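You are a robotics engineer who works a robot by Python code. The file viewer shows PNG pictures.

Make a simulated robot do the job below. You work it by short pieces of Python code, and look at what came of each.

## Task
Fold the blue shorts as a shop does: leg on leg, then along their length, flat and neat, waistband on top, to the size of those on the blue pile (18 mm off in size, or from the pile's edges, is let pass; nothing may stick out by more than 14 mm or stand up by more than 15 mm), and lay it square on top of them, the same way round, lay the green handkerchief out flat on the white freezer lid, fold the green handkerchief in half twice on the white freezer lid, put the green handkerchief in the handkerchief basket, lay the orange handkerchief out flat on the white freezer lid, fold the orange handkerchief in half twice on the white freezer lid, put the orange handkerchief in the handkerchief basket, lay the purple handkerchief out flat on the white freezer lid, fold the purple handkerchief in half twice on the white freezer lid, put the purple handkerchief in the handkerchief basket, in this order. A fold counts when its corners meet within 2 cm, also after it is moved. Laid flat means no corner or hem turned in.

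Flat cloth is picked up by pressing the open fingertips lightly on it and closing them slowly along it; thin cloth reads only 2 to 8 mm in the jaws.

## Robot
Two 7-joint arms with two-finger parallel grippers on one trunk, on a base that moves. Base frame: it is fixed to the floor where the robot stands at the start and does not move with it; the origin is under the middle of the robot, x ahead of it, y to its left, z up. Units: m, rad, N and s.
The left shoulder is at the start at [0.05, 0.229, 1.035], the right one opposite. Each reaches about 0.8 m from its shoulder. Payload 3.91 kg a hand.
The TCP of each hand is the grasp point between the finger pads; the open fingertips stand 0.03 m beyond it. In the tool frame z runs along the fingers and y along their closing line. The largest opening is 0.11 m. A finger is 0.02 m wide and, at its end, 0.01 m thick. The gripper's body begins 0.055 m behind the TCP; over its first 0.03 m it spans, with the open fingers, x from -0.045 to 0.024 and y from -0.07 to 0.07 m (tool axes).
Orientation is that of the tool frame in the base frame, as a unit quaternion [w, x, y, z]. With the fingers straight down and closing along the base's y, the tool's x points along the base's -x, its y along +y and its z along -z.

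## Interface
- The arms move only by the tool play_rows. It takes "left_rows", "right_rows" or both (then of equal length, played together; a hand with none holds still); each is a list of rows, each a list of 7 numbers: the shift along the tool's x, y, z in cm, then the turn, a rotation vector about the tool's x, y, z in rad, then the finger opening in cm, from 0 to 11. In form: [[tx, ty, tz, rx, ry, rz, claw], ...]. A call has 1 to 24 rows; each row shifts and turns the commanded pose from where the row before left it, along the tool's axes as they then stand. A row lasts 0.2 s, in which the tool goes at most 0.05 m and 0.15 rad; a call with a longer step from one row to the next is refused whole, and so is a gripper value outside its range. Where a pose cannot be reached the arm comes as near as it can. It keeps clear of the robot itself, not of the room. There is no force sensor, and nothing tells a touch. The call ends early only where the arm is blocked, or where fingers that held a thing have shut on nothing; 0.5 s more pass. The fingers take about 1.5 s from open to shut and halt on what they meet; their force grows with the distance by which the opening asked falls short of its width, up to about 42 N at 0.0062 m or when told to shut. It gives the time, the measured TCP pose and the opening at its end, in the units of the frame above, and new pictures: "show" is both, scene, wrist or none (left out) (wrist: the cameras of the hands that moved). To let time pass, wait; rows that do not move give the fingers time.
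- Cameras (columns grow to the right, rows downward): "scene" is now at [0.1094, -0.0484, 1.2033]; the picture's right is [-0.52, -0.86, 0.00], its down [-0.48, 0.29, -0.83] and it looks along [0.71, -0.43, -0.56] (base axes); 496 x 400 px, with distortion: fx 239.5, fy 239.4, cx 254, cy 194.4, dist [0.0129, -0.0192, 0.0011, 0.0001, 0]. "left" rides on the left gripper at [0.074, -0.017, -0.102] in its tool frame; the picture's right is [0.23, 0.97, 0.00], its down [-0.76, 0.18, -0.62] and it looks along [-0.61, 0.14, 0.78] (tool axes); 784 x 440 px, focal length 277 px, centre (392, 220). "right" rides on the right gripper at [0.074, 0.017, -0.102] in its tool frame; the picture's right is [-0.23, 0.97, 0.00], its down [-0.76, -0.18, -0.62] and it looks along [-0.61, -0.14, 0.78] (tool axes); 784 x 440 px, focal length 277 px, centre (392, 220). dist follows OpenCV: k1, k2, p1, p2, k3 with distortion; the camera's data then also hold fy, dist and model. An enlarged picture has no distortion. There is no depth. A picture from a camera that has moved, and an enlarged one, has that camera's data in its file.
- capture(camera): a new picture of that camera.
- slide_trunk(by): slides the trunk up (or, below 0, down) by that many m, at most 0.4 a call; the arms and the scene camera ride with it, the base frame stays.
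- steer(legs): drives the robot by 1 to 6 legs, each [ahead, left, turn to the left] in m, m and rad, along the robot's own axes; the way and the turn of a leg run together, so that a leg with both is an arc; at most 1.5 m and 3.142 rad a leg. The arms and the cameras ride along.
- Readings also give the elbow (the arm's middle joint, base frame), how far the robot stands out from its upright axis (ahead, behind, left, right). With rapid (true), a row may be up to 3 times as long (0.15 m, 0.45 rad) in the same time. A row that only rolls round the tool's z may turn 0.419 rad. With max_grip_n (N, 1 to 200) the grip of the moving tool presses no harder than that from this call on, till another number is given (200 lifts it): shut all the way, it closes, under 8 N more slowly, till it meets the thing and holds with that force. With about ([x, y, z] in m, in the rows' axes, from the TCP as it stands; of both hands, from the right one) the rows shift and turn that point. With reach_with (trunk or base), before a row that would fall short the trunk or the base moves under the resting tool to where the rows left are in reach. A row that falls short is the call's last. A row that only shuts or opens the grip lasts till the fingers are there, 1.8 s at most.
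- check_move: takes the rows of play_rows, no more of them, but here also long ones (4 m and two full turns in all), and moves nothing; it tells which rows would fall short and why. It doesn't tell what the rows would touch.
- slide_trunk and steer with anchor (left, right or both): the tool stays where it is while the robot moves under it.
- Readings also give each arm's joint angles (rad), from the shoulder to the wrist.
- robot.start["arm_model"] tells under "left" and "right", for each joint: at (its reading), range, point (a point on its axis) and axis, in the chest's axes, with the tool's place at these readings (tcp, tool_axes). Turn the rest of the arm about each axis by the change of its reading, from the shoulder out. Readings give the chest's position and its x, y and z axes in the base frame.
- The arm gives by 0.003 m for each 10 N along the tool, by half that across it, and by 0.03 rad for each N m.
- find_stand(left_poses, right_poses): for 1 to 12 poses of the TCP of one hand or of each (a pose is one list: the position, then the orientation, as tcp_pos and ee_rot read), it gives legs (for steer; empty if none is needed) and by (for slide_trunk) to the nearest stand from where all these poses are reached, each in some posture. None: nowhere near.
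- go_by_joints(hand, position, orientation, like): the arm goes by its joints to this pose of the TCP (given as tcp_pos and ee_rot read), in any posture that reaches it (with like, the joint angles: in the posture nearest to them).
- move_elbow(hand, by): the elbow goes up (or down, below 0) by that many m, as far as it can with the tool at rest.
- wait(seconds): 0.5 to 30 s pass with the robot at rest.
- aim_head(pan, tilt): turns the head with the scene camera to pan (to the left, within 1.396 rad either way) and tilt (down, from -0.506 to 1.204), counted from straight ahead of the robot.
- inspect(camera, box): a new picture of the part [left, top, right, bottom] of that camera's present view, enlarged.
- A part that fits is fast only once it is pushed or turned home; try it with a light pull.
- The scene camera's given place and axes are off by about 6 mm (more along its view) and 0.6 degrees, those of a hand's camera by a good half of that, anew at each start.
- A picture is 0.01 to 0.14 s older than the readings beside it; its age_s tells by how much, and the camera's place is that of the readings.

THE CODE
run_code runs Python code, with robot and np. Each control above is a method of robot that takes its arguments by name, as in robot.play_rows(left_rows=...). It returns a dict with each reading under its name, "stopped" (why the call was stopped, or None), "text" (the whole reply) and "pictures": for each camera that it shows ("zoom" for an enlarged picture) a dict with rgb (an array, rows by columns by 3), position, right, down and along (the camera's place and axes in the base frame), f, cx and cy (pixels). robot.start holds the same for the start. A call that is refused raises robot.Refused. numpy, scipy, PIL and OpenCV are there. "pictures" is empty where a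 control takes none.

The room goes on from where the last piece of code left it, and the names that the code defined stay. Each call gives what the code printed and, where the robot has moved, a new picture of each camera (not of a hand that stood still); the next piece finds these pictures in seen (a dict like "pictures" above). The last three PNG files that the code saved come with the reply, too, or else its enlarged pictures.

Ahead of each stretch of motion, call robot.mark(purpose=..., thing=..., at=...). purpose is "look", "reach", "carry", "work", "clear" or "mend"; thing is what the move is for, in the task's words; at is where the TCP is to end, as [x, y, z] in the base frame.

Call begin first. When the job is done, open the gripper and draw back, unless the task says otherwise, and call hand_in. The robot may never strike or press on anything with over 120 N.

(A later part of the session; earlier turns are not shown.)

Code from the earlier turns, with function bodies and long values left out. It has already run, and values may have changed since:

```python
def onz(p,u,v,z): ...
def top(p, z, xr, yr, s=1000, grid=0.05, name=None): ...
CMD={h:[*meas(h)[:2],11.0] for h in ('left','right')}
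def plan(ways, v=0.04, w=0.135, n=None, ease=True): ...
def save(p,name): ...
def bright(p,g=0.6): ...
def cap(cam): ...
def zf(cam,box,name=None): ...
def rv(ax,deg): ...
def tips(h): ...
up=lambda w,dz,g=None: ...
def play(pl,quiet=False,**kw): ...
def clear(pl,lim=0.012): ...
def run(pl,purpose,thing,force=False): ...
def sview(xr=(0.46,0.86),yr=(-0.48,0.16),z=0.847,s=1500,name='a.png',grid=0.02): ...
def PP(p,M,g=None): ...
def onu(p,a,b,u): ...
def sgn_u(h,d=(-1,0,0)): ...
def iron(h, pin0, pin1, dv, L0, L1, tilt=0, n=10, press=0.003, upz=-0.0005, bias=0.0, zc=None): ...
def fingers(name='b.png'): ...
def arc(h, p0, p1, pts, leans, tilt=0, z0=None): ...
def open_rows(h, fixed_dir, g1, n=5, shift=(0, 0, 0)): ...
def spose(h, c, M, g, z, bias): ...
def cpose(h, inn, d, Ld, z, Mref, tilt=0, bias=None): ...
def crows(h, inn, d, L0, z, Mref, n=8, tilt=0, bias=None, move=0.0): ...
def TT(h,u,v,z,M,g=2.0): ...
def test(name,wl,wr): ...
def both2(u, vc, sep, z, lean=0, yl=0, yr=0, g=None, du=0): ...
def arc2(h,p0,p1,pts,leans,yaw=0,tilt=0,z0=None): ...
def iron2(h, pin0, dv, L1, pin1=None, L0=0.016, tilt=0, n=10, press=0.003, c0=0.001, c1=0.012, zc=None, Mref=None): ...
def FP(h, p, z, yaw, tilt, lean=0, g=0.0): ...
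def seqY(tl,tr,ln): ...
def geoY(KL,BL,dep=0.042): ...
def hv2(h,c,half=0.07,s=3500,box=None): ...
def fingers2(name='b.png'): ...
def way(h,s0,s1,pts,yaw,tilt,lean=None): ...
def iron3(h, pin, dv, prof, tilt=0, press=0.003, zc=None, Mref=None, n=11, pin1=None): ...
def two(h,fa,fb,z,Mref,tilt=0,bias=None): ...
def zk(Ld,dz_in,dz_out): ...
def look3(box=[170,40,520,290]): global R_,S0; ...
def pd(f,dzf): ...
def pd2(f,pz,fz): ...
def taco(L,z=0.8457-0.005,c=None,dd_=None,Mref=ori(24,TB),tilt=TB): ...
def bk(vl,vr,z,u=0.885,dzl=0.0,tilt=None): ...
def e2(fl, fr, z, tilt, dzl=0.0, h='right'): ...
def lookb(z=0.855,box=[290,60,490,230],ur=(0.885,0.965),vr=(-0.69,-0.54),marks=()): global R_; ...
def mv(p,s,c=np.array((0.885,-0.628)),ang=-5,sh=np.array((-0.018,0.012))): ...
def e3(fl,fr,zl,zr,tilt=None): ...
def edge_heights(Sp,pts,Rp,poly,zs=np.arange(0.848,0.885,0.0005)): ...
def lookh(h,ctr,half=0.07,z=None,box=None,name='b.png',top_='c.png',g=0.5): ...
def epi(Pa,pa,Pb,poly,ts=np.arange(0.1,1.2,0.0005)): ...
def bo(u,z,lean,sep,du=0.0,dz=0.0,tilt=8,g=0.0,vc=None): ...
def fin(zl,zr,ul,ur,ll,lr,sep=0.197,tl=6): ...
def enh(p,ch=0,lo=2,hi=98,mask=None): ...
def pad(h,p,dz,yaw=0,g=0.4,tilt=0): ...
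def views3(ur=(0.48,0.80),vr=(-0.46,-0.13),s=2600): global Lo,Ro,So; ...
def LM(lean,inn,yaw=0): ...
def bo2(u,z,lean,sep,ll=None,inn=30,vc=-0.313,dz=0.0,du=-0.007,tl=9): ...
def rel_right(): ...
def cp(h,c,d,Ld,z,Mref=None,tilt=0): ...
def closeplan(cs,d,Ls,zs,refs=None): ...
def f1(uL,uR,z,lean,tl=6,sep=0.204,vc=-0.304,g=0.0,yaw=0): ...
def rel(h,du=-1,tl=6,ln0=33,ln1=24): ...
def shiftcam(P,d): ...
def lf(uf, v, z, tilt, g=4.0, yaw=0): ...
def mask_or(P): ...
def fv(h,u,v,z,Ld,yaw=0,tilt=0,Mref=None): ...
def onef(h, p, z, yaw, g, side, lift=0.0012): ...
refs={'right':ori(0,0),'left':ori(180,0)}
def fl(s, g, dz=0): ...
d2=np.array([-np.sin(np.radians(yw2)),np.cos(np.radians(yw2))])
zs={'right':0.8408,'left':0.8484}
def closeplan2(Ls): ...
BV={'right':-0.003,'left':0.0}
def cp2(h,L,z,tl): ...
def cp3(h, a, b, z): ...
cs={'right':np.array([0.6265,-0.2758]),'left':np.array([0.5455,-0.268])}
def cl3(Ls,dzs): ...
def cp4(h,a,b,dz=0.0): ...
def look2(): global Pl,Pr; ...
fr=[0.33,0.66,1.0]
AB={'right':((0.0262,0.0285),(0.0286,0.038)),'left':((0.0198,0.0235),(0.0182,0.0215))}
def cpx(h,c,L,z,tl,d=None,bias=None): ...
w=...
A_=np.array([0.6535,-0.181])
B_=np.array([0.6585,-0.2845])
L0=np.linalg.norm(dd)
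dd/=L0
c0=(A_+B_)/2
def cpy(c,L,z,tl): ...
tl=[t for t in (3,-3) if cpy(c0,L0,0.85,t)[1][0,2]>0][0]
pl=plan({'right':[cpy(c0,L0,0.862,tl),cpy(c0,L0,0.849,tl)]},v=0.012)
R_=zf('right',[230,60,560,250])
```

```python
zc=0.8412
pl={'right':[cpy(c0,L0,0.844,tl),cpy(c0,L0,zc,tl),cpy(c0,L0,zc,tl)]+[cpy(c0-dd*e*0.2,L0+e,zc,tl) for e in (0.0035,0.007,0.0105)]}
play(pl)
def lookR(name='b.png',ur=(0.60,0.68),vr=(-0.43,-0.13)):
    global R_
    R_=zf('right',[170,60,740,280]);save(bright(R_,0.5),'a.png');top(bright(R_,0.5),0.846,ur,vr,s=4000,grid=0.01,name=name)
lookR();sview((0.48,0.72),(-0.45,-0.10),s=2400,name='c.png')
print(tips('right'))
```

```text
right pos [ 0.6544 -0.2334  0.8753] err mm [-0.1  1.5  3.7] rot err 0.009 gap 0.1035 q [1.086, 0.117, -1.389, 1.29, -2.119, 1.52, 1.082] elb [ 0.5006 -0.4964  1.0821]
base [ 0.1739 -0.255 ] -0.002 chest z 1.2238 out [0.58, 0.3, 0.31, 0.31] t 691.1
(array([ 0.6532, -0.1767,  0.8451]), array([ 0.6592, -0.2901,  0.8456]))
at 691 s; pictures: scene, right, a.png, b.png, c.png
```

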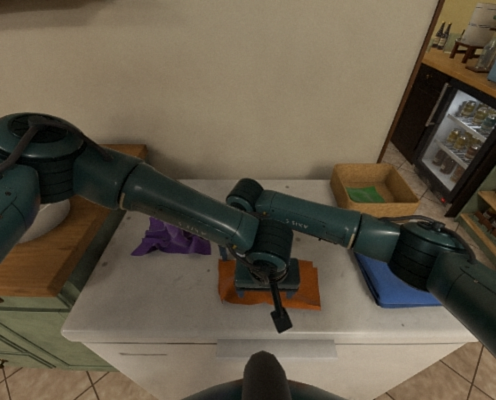

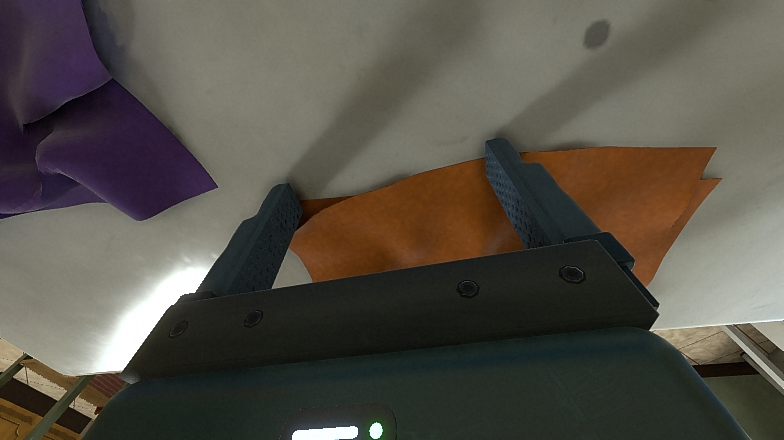

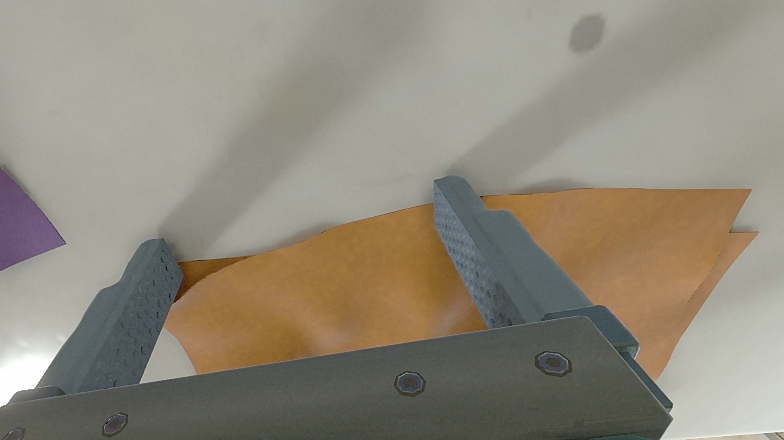

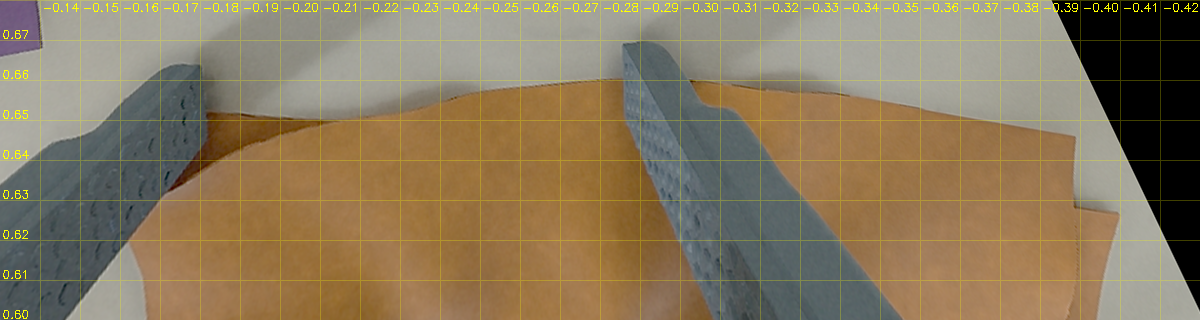

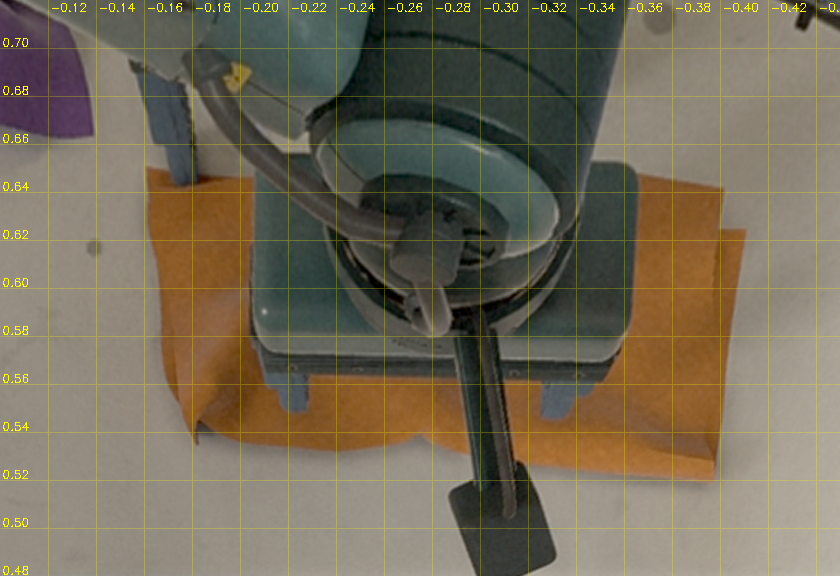

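```python
def padp(h,c,z,tl,yaw=0,g=0.0):
    # shut fingers; tl>0: near edge lowest (tips point away); yaw about z
    M=rv([0,0,1],yaw)@rv([0,1,0],-tl)@refs[h]
    return PP((c[0],c[1],z+0.009*abs(np.sin(np.radians(tl)))),M,g)
print(padp('left',(0.65,-0.16),0.86,3)[1][:,2],padp('right',(0.65,-0.16),0.86,3,-8)[1])
cL=np.array([0.6555,-0.163]);cR=np.array([0.652,-0.379])
w={'right':[up(CMD['right'],0.016),padp('right',(0.656,-0.31),0.872,3,-3,6.0),padp('right',(0.654,-0.368),0.868,3,-7,1.5),padp('right',cR,0.858,3,-8,0.0),padp('right',cR,0.851,3,-8,0.0)],
   'left':[up(CMD['left'],0.002),padp('left',(0.56,-0.225),0.890,8,-1,6.0),padp('left',(0.625,-0.172),0.893,5,-2,1.5),padp('left',cL+[0.001,0],0.877,3,-3,0.0),padp('left',cL,0.861,3,-3,0.0)]}
pl=plan(w,v=0.022)
run(pl,'mend','orange handkerchief (square the layers)')
fingers2('b.png');sview((0.48,0.72),(-0.45,-0.10),s=2400,name='c.png')
R_=zf('right',[60,60,520,300]);top(bright(R_,0.5),0.846,(0.60,0.68),(-0.43,-0.13),s=4000,grid=0.01,name='a.png')
```

```text
[ 0.0523  0.     -0.9986] [[ 0.9889 -0.1392  0.0518]
 [-0.139  -0.9903 -0.0073]
 [ 0.0523  0.     -0.9986]]
ok 11 {'hands': 0.013}
right pos [ 0.6511 -0.3785  0.8809] err mm [ 0.7  0.3 -0.5] rot err 0.002 gap 0.0 q [1.033, 0.531, -1.314, 1.593, -2.079, 1.525, 1.147] elb [ 0.4644 -0.6204  1.086 ]
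left pos [ 0.6545 -0.1632  0.8911] err mm [ 0.6 -0.3 -0.3] rot err 0.004 gap 0.0 q [1.578, 0.377, -2.046, 1.55, -1.611, 1.079, -1.997] elb [0.5215 0.0751 1.2169]
base [ 0.1739 -0.255 ] -0.002 chest z 1.2238 out [0.57, 0.3, 0.4, 0.44] t 693.8
at 694 s; pictures: scene, right, left, b.png, c.png, a.png
```

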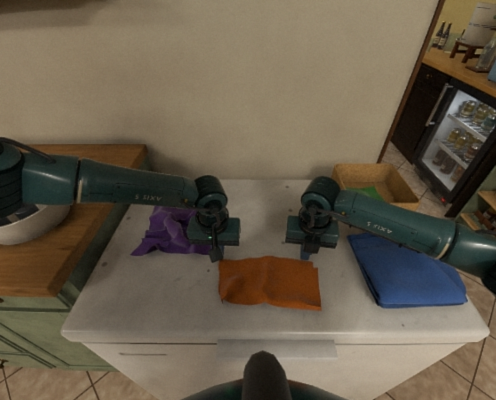

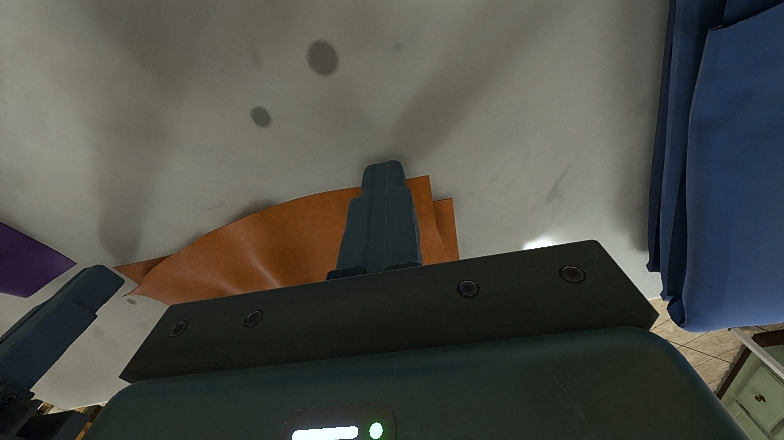

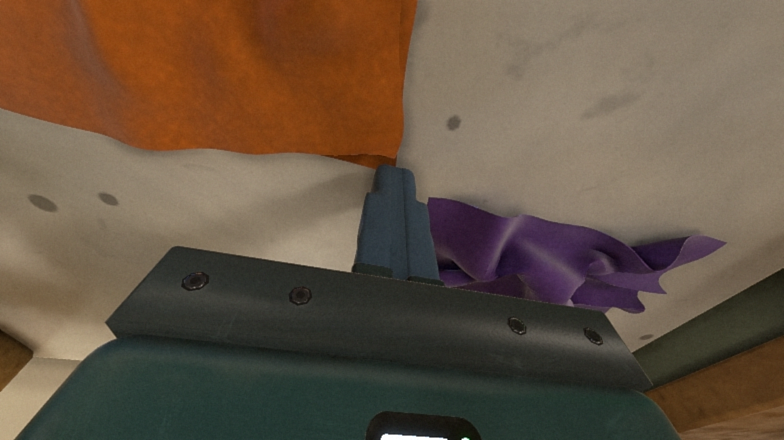

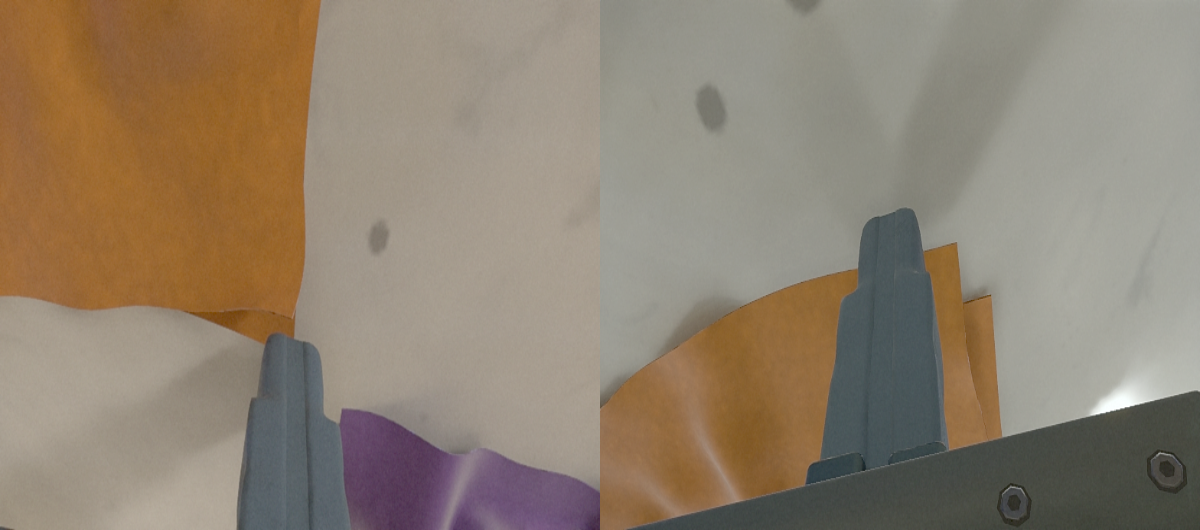

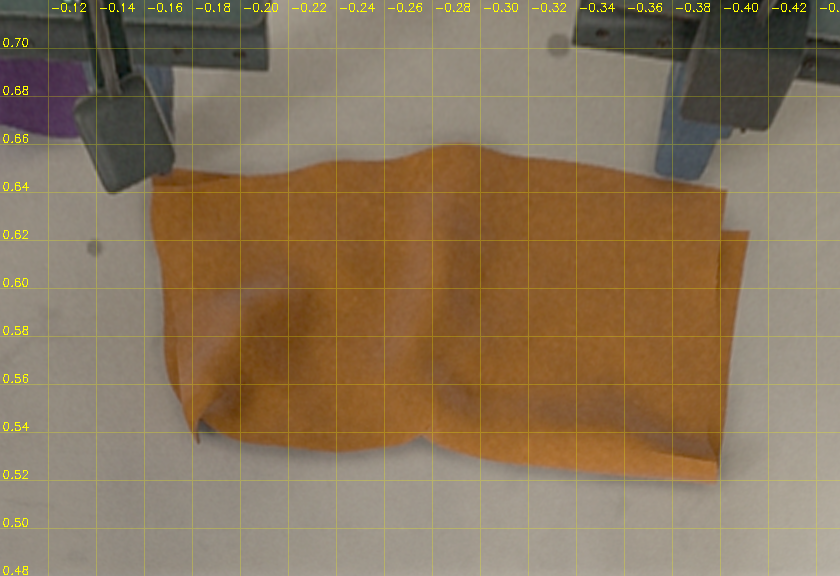

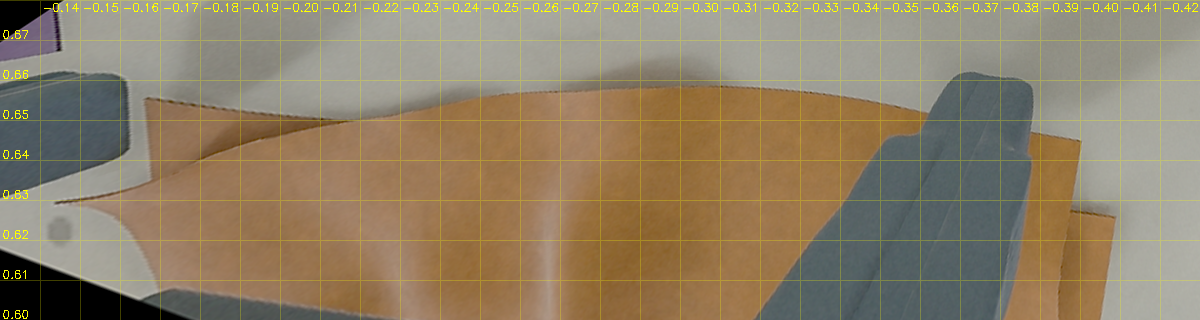

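```python
Pl=cap('left');print(onz(Pl,397,165,0.854),onz(Pl,368,167,0.854))
cL=np.array([0.654,-0.170]);cR=np.array([0.6495,-0.379])
zl=0.8505;zr=0.8412
pl={'left':[padp('left',cL,0.856,3,-3),padp('left',cL,zl,3,-3),padp('left',cL,zl,3,-3)],'right':[padp('right',cR,0.847,3,-8),padp('right',cR,zr,3,-8),padp('right',cR,zr,3,-8)]}
for f in (0.33,0.66,1.0):
    pl['left'].append(padp('left',cL,zl,3,-3));pl['right'].append(padp('right',cR+f*np.array([-0.007,-0.0115]),zr,3,-8-5*f))
play(pl)
fingers2('b.png');sview((0.48,0.72),(-0.45,-0.10),s=2400,name='c.png')
R_=zf('right',[60,60,520,300]);top(bright(R_,0.5),0.846,(0.60,0.68),(-0.43,-0.13),s=4000,grid=0.01,name='a.png')
```

```text
[ 0.6484 -0.1602  0.854 ] [ 0.6525 -0.1755  0.854 ]
left pos [ 0.6527 -0.1705  0.8842] err mm [ 0.3 -0.6  3.3] rot err 0.001 gap 0.0 q [1.559, 0.356, -2.044, 1.529, -1.614, 1.072, -1.993] elb [0.5226 0.0682 1.211 ]
right pos [ 0.6422 -0.389   0.8753] err mm [1.2 1.1 3.7] rot err 0.008 gap 0.0 q [1.005, 0.567, -1.307, 1.634, -2.098, 1.52, 1.232] elb [ 0.4565 -0.6309  1.0819]
base [ 0.1739 -0.255 ] -0.002 chest z 1.2237 out [0.56, 0.3, 0.39, 0.45] t 695.5
at 696 s; pictures: scene, right, left, b.png, c.png, a.png
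```

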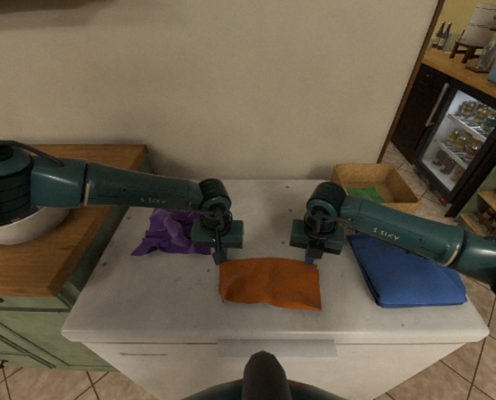

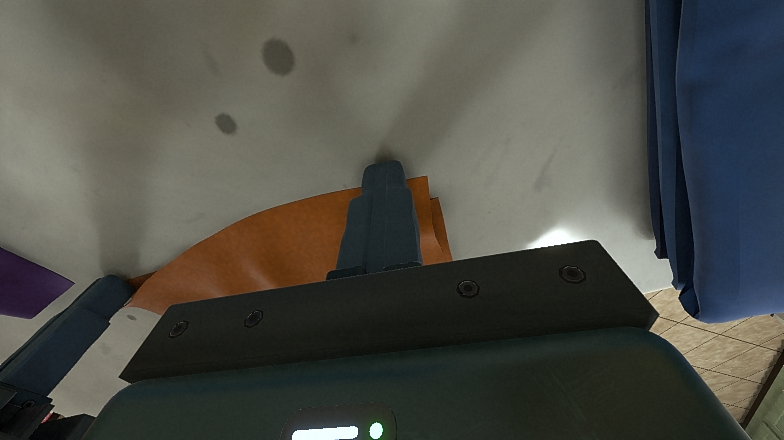

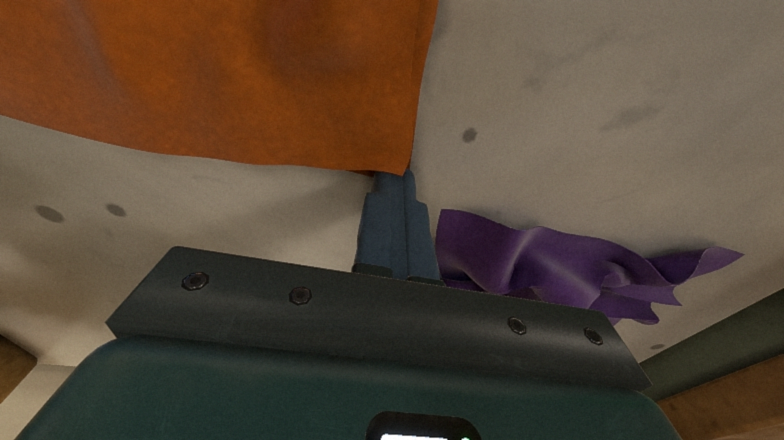

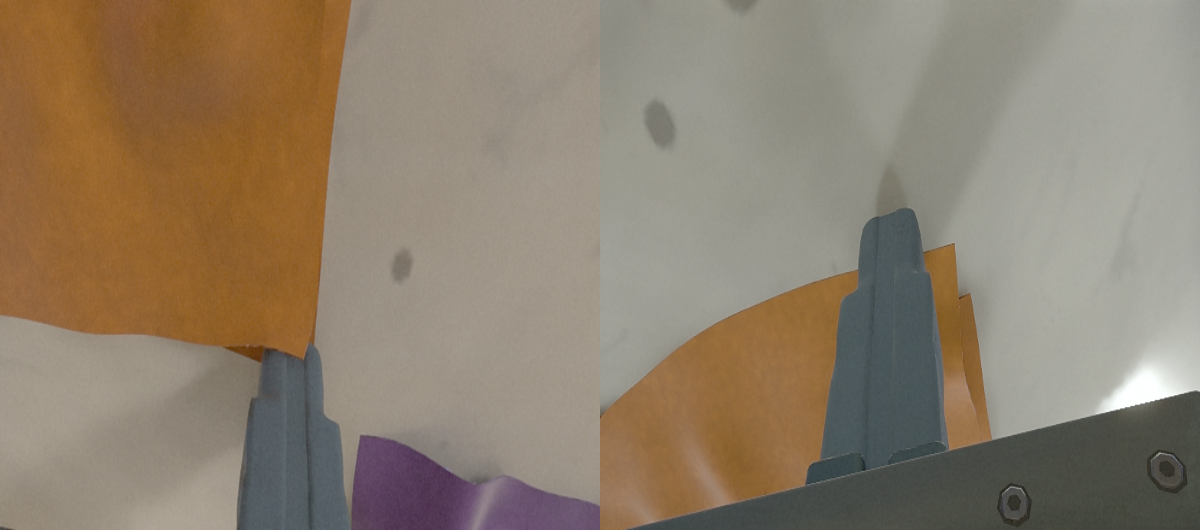

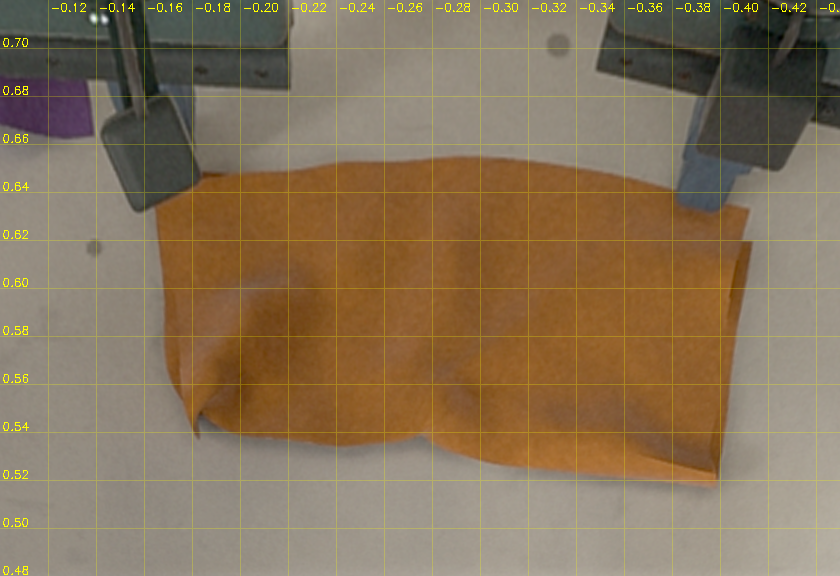

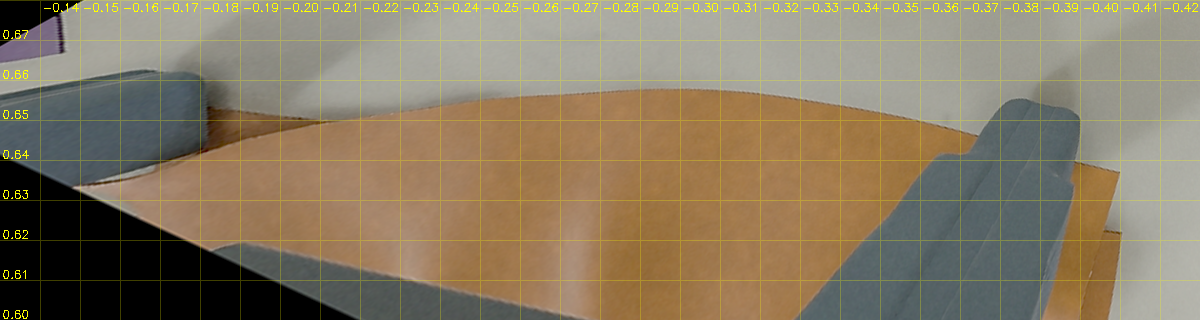

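```python
c1=cR+np.array([-0.007,-0.0115])
pl={'right':[padp('right',c1+f*np.array([-0.002,-0.0065]),zr,3,-13) for f in (0.5,1.0)]}
play(pl)
fingers2('b.png');sview((0.48,0.72),(-0.45,-0.10),s=2400,name='c.png')
R_=zf('right',[60,60,520,300]);top(bright(R_,0.5),0.846,(0.60,0.68),(-0.43,-0.13),s=4000,grid=0.01,name='a.png')
```

```text
right pos [ 0.6396 -0.3949  0.8752] err mm [0.6 1.7 3.6] rot err 0.008 gap 0.0 q [1.0, 0.586, -1.306, 1.649, -2.096, 1.517, 1.229] elb [ 0.4533 -0.6363  1.0829]
base [ 0.1739 -0.255 ] -0.002 chest z 1.2237 out [0.55, 0.3, 0.39, 0.45] t 696.3
at 696 s; pictures: scene, right, b.png, c.png, a.png
```

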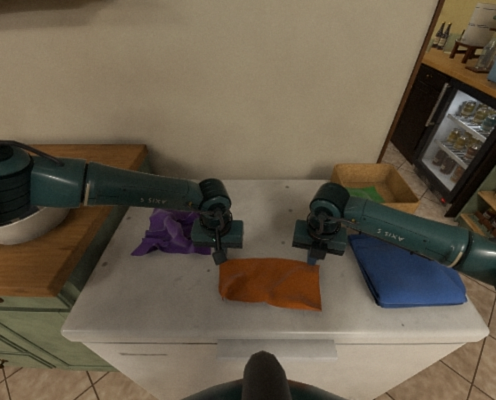

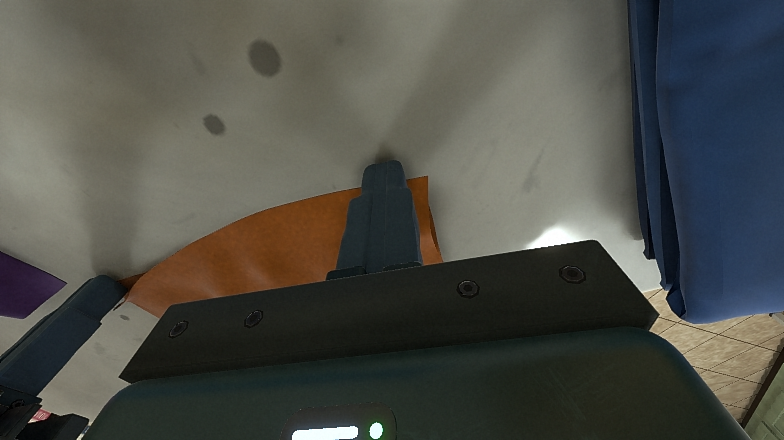

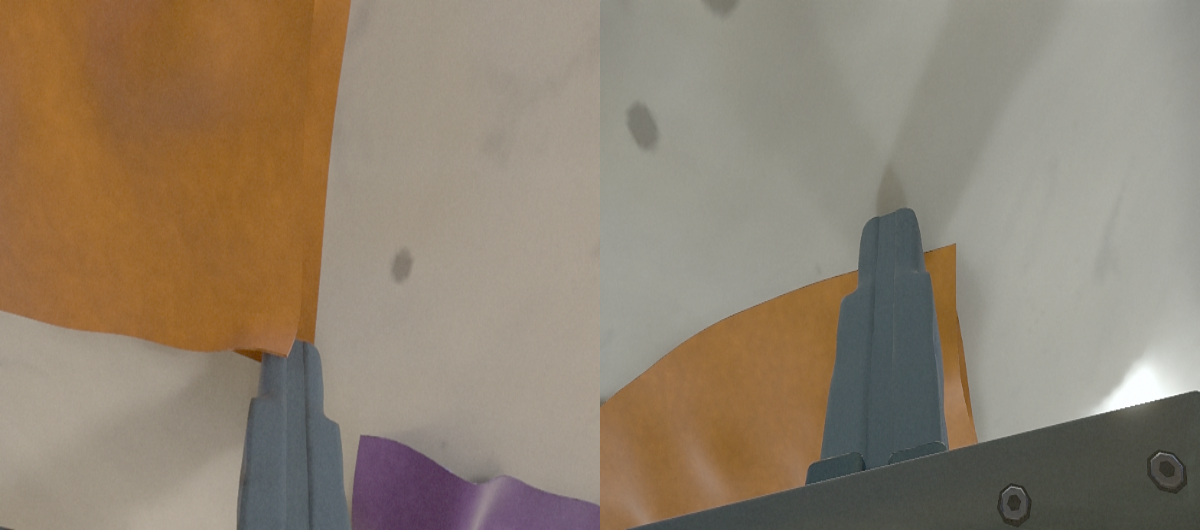

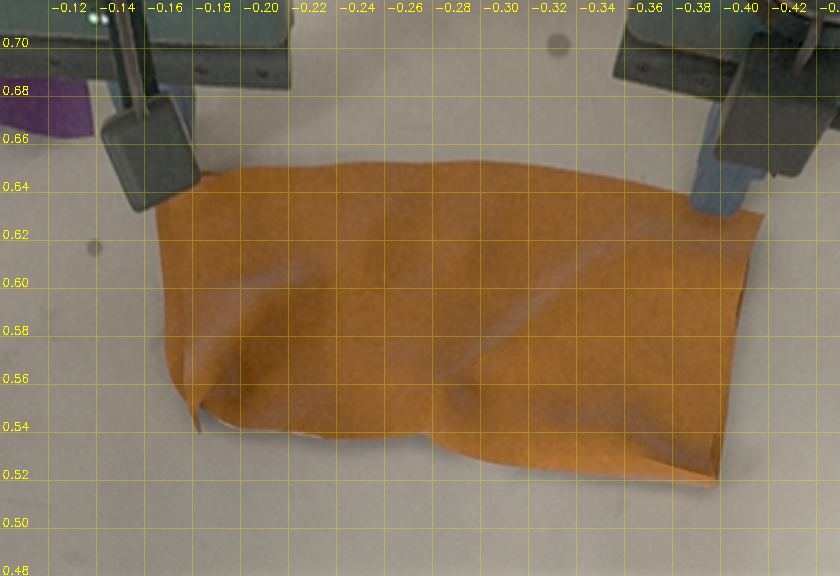

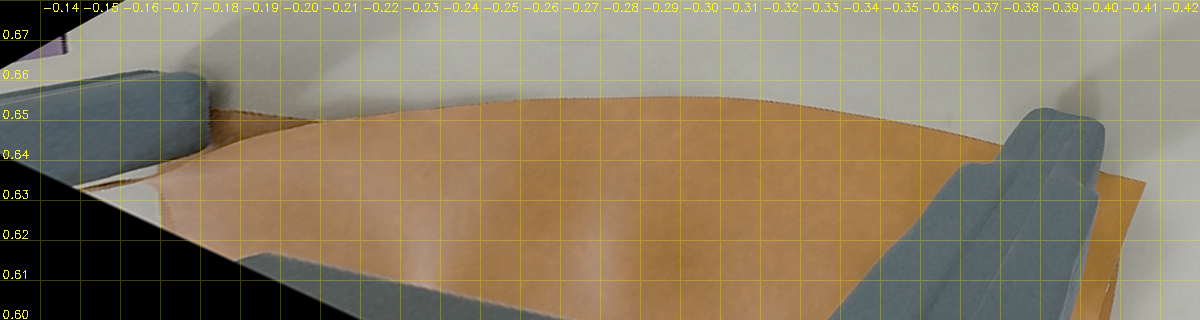

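```python
yw=np.radians(7);d2=np.array([np.sin(yw),np.cos(yw)])
cs={'right':np.array([0.620,-0.288]),'left':np.array([0.553,-0.2745])}
for tr,tl_ in [(11,13),(12,14),(13,15),(14,16)]:
    TLs={'right':tr,'left':tl_}
    print(tr,tl_,clear({h:[cpx(h,cs[h],0.10,zs[h]+0.02,TLs[h])] for h in cs}))
```

```text
11 13 {'hands': 0.007}
12 14 {'hands': 0.009}
13 15 {'hands': 0.012}
14 16 {'hands': 0.015}
at 696 s; pictures: none, as the robot has not moved
```

```python
TLs={'right':12,'left':14}
w={'right':[up(CMD['right'],0.012),cpx('right',(0.64,-0.375),0.04,0.872,3),cpx('right',(0.628,-0.32),0.08,0.874,9),cpx('right',cs['right'],0.10,0.868,12)],
   'left':[padp('left',cL+[0.002,0.001],0.873,3,-3),cpx('left',(0.625,-0.19),0.04,0.892,6),cpx('left',(0.565,-0.235),0.08,0.888,12),cpx('left',cs['left'],0.10,0.877,14)]}
pl=plan(w,v=0.025)
run(pl,'reach','orange handkerchief (second fold)')
look2()
R_=zf('right',[130,40,700,280]);top(bright(R_,0.5),0.846,(0.60,0.68),(-0.43,-0.13),s=4000,grid=0.01,name='b.png')
```

```text
ok 8 {'hands': 0.01}
right pos [ 0.6265 -0.2887  0.8993] err mm [0.3 0.1 0.1] rot err 0.005 gap 0.0899 q [1.073, 0.253, -1.279, 1.365, -1.885, 1.7, 1.162] elb [ 0.4947 -0.54    1.0831]
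left pos [ 0.5459 -0.2738  0.9085] err mm [ 0.1 -0.2  0.2] rot err 0.004 gap 0.0899 q [1.628, 0.113, -2.059, 1.883, -1.939, 1.134, -1.365] elb [ 0.5363 -0.0041  1.2319]
base [ 0.1739 -0.255 ] -0.002 chest z 1.2236 out [0.57, 0.3, 0.31, 0.36] t 698.4
right (array([ 0.6263, -0.2385,  0.8697]), array([ 0.6144, -0.3377,  0.8702]))
left (array([ 0.547 , -0.3242,  0.8792]), array([ 0.5593, -0.225 ,  0.8796]))
at 698 s; pictures: scene, right, left, a.png, c.png, b.png
```

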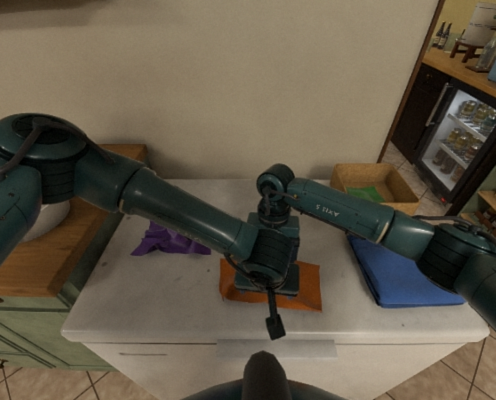

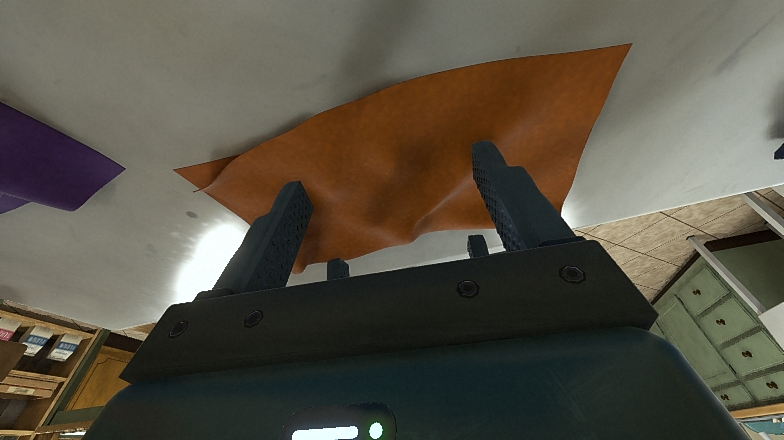

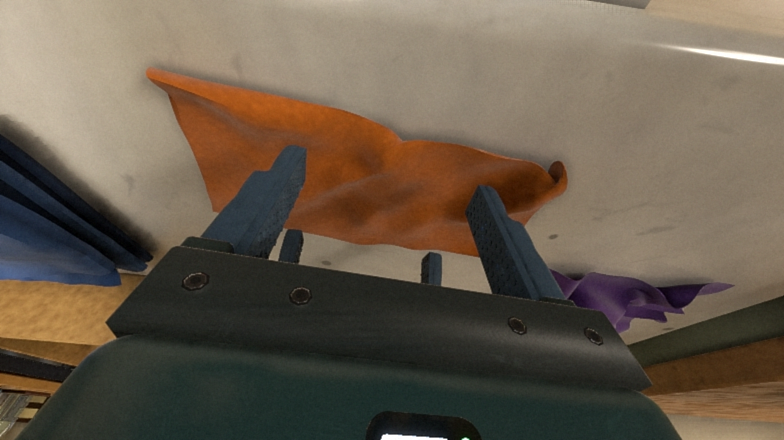

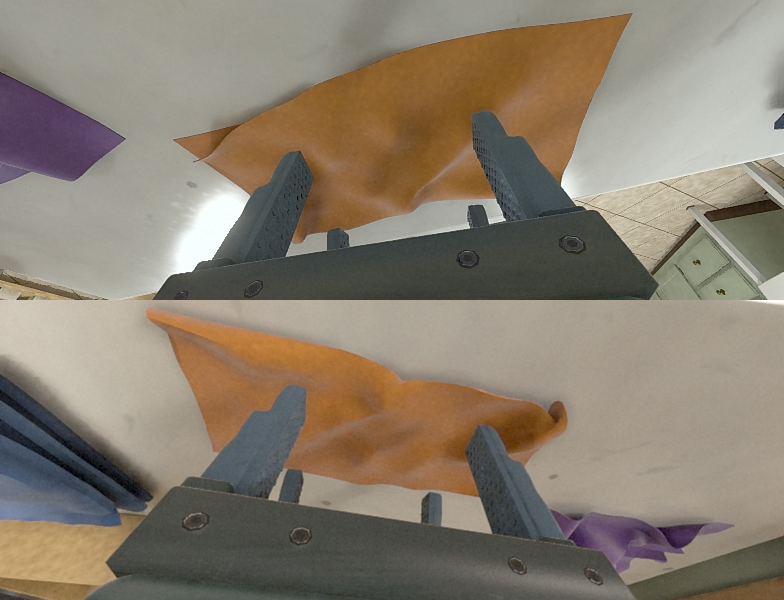

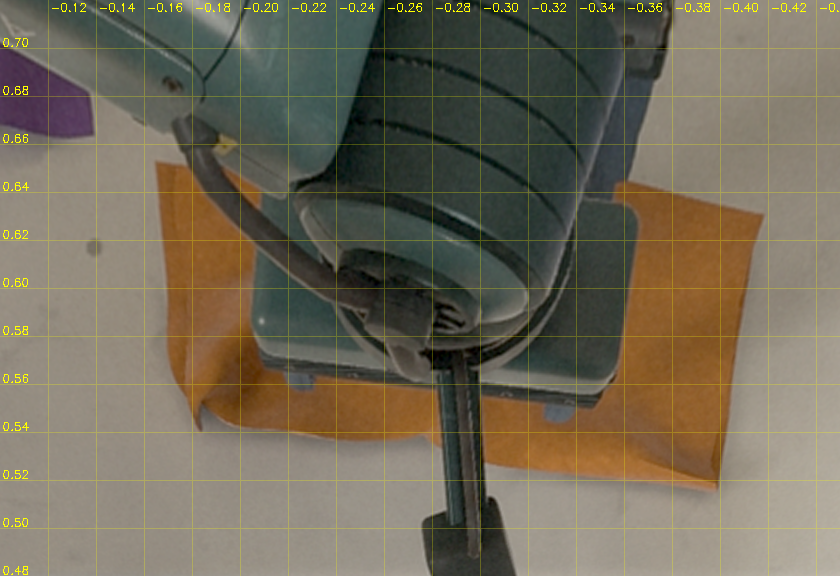

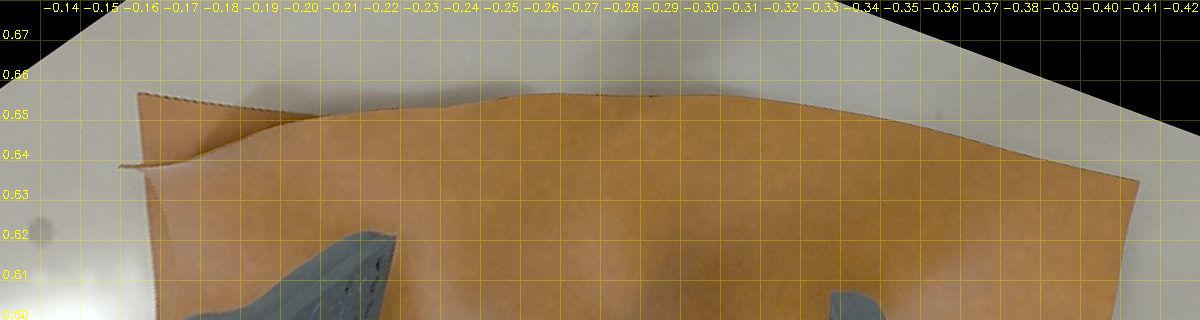

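```python
yw=np.radians(6.5);d2=np.array([np.sin(yw),np.cos(yw)])
cs={'right':np.array([0.620,-0.288]),'left':np.array([0.553,-0.276])}
def cl4(Ls,dzs): return {h:[cpx(h,cs[h],L,zs[h]+dz,TLs[h]) for L,dz in zip(Ls,dzs)] for h in cs}
Ls=[0.10]*4+[0.094,0.088,0.082,0.076,0.07,0.064,0.058];dz=[0.014,0.005,0,0]+[0]*7
pl=cl4(Ls,dz)
run(pl,'work','orange handkerchief (second fold)')
look2()
```

```text
ok 11 {'hands': 0.009}
right pos [ 0.6269 -0.2871  0.8766] err mm [0.7 1.5 4.6] rot err 0.005 gap 0.0481 q [1.045, 0.241, -1.302, 1.319, -1.909, 1.651, 1.126] elb [ 0.492  -0.5357  1.0749]
left pos [ 0.5457 -0.2758  0.8844] err mm [-0.  -0.6  4.7] rot err 0.007 gap 0.0476 q [1.574, 0.094, -2.093, 1.84, -1.997, 1.112, -1.34] elb [ 0.5367 -0.0106  1.2148]
base [ 0.1739 -0.255 ] -0.002 chest z 1.2236 out [0.57, 0.3, 0.31, 0.35] t 702.7
right (array([ 0.6241, -0.2576,  0.8472]), array([ 0.6176, -0.3154,  0.8473]))
left (array([ 0.5498, -0.3052,  0.8553]), array([ 0.5564, -0.248 ,  0.8554]))
at 703 s; pictures: scene, right, left, a.png, b.png, c.png
```

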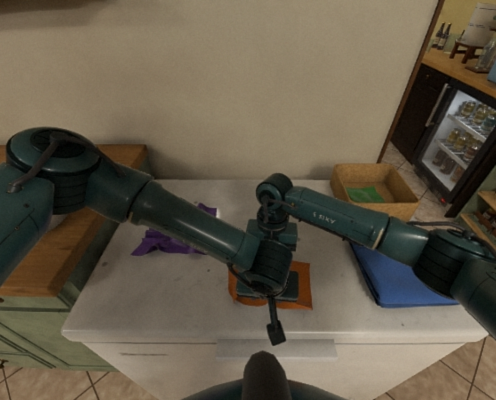

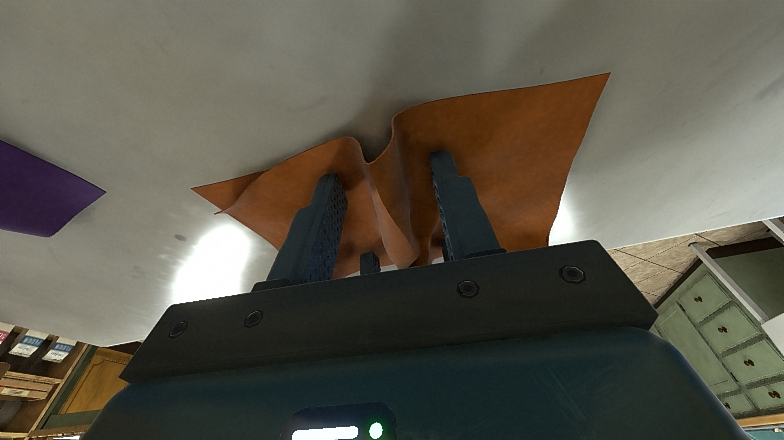

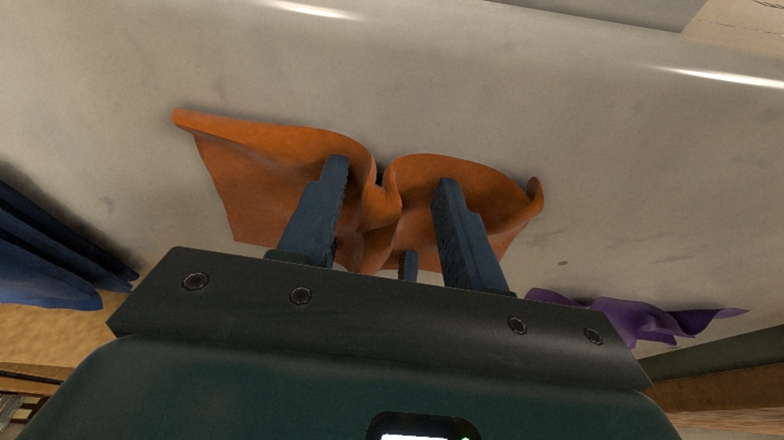

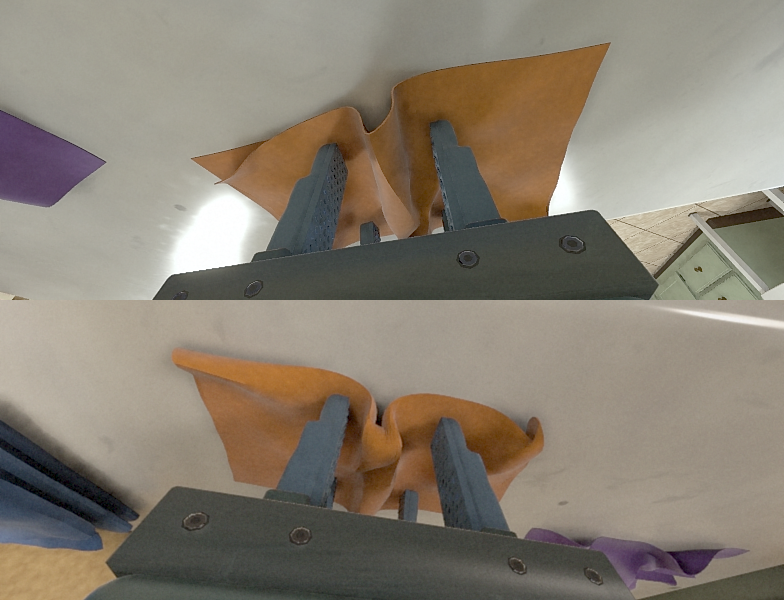

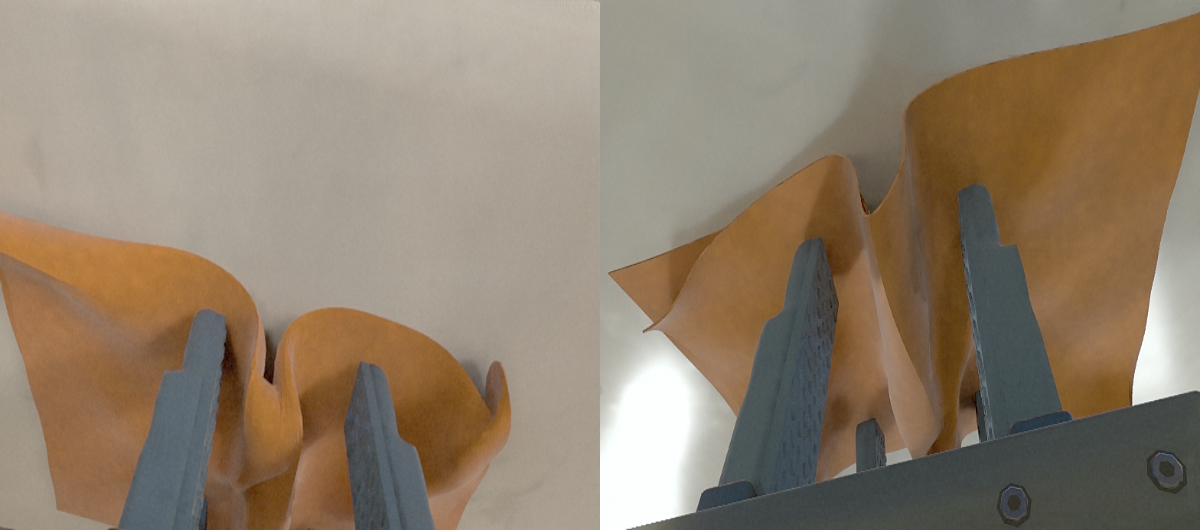

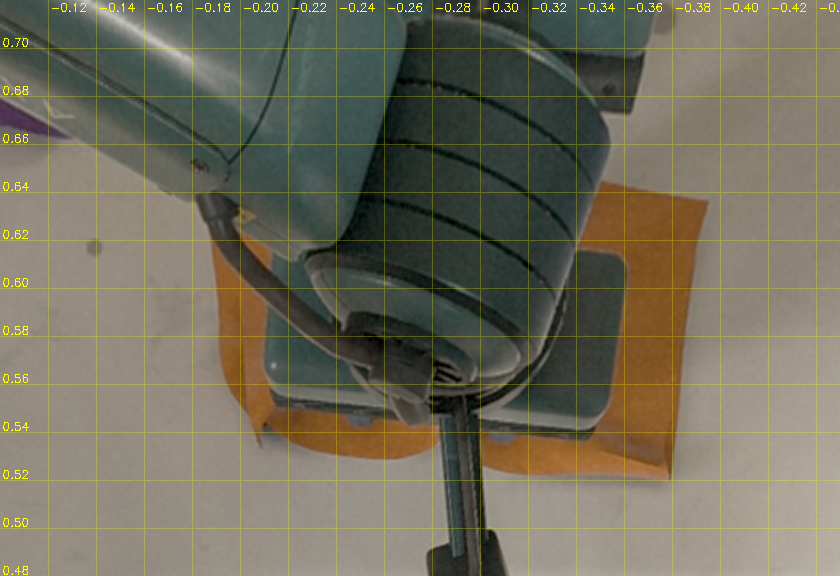

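```python
Ls=[0.052,0.046,0.04,0.034,0.028]
play(cl4(Ls,[0]*5))
look2()
R_=zf('right',[200,50,620,260]);top(bright(R_,0.5),0.846,(0.60,0.68),(-0.43,-0.13),s=4000,grid=0.01,name='a.png')
```

```text
right pos [ 0.6266 -0.2884  0.8767] err mm [0.4 0.3 4.7] rot err 0.009 gap 0.0165 q [1.045, 0.246, -1.302, 1.326, -1.911, 1.648, 1.124] elb [ 0.4906 -0.5372  1.0748]
left pos [ 0.5461 -0.2755  0.8844] err mm [ 0.3 -0.3  4.7] rot err 0.005 gap 0.0171 q [1.574, 0.096, -2.093, 1.841, -1.995, 1.11, -1.342] elb [ 0.5367 -0.0106  1.2148]
base [ 0.1739 -0.255 ] -0.002 chest z 1.2236 out [0.57, 0.3, 0.31, 0.35] t 704.9
right (array([ 0.6221, -0.2745,  0.8473]), array([ 0.6192, -0.3009,  0.8473]))
left (array([ 0.5519, -0.2898,  0.8553]), array([ 0.5549, -0.2629,  0.8553]))
at 705 s; pictures: scene, right, left, b.png, c.png, a.png
```

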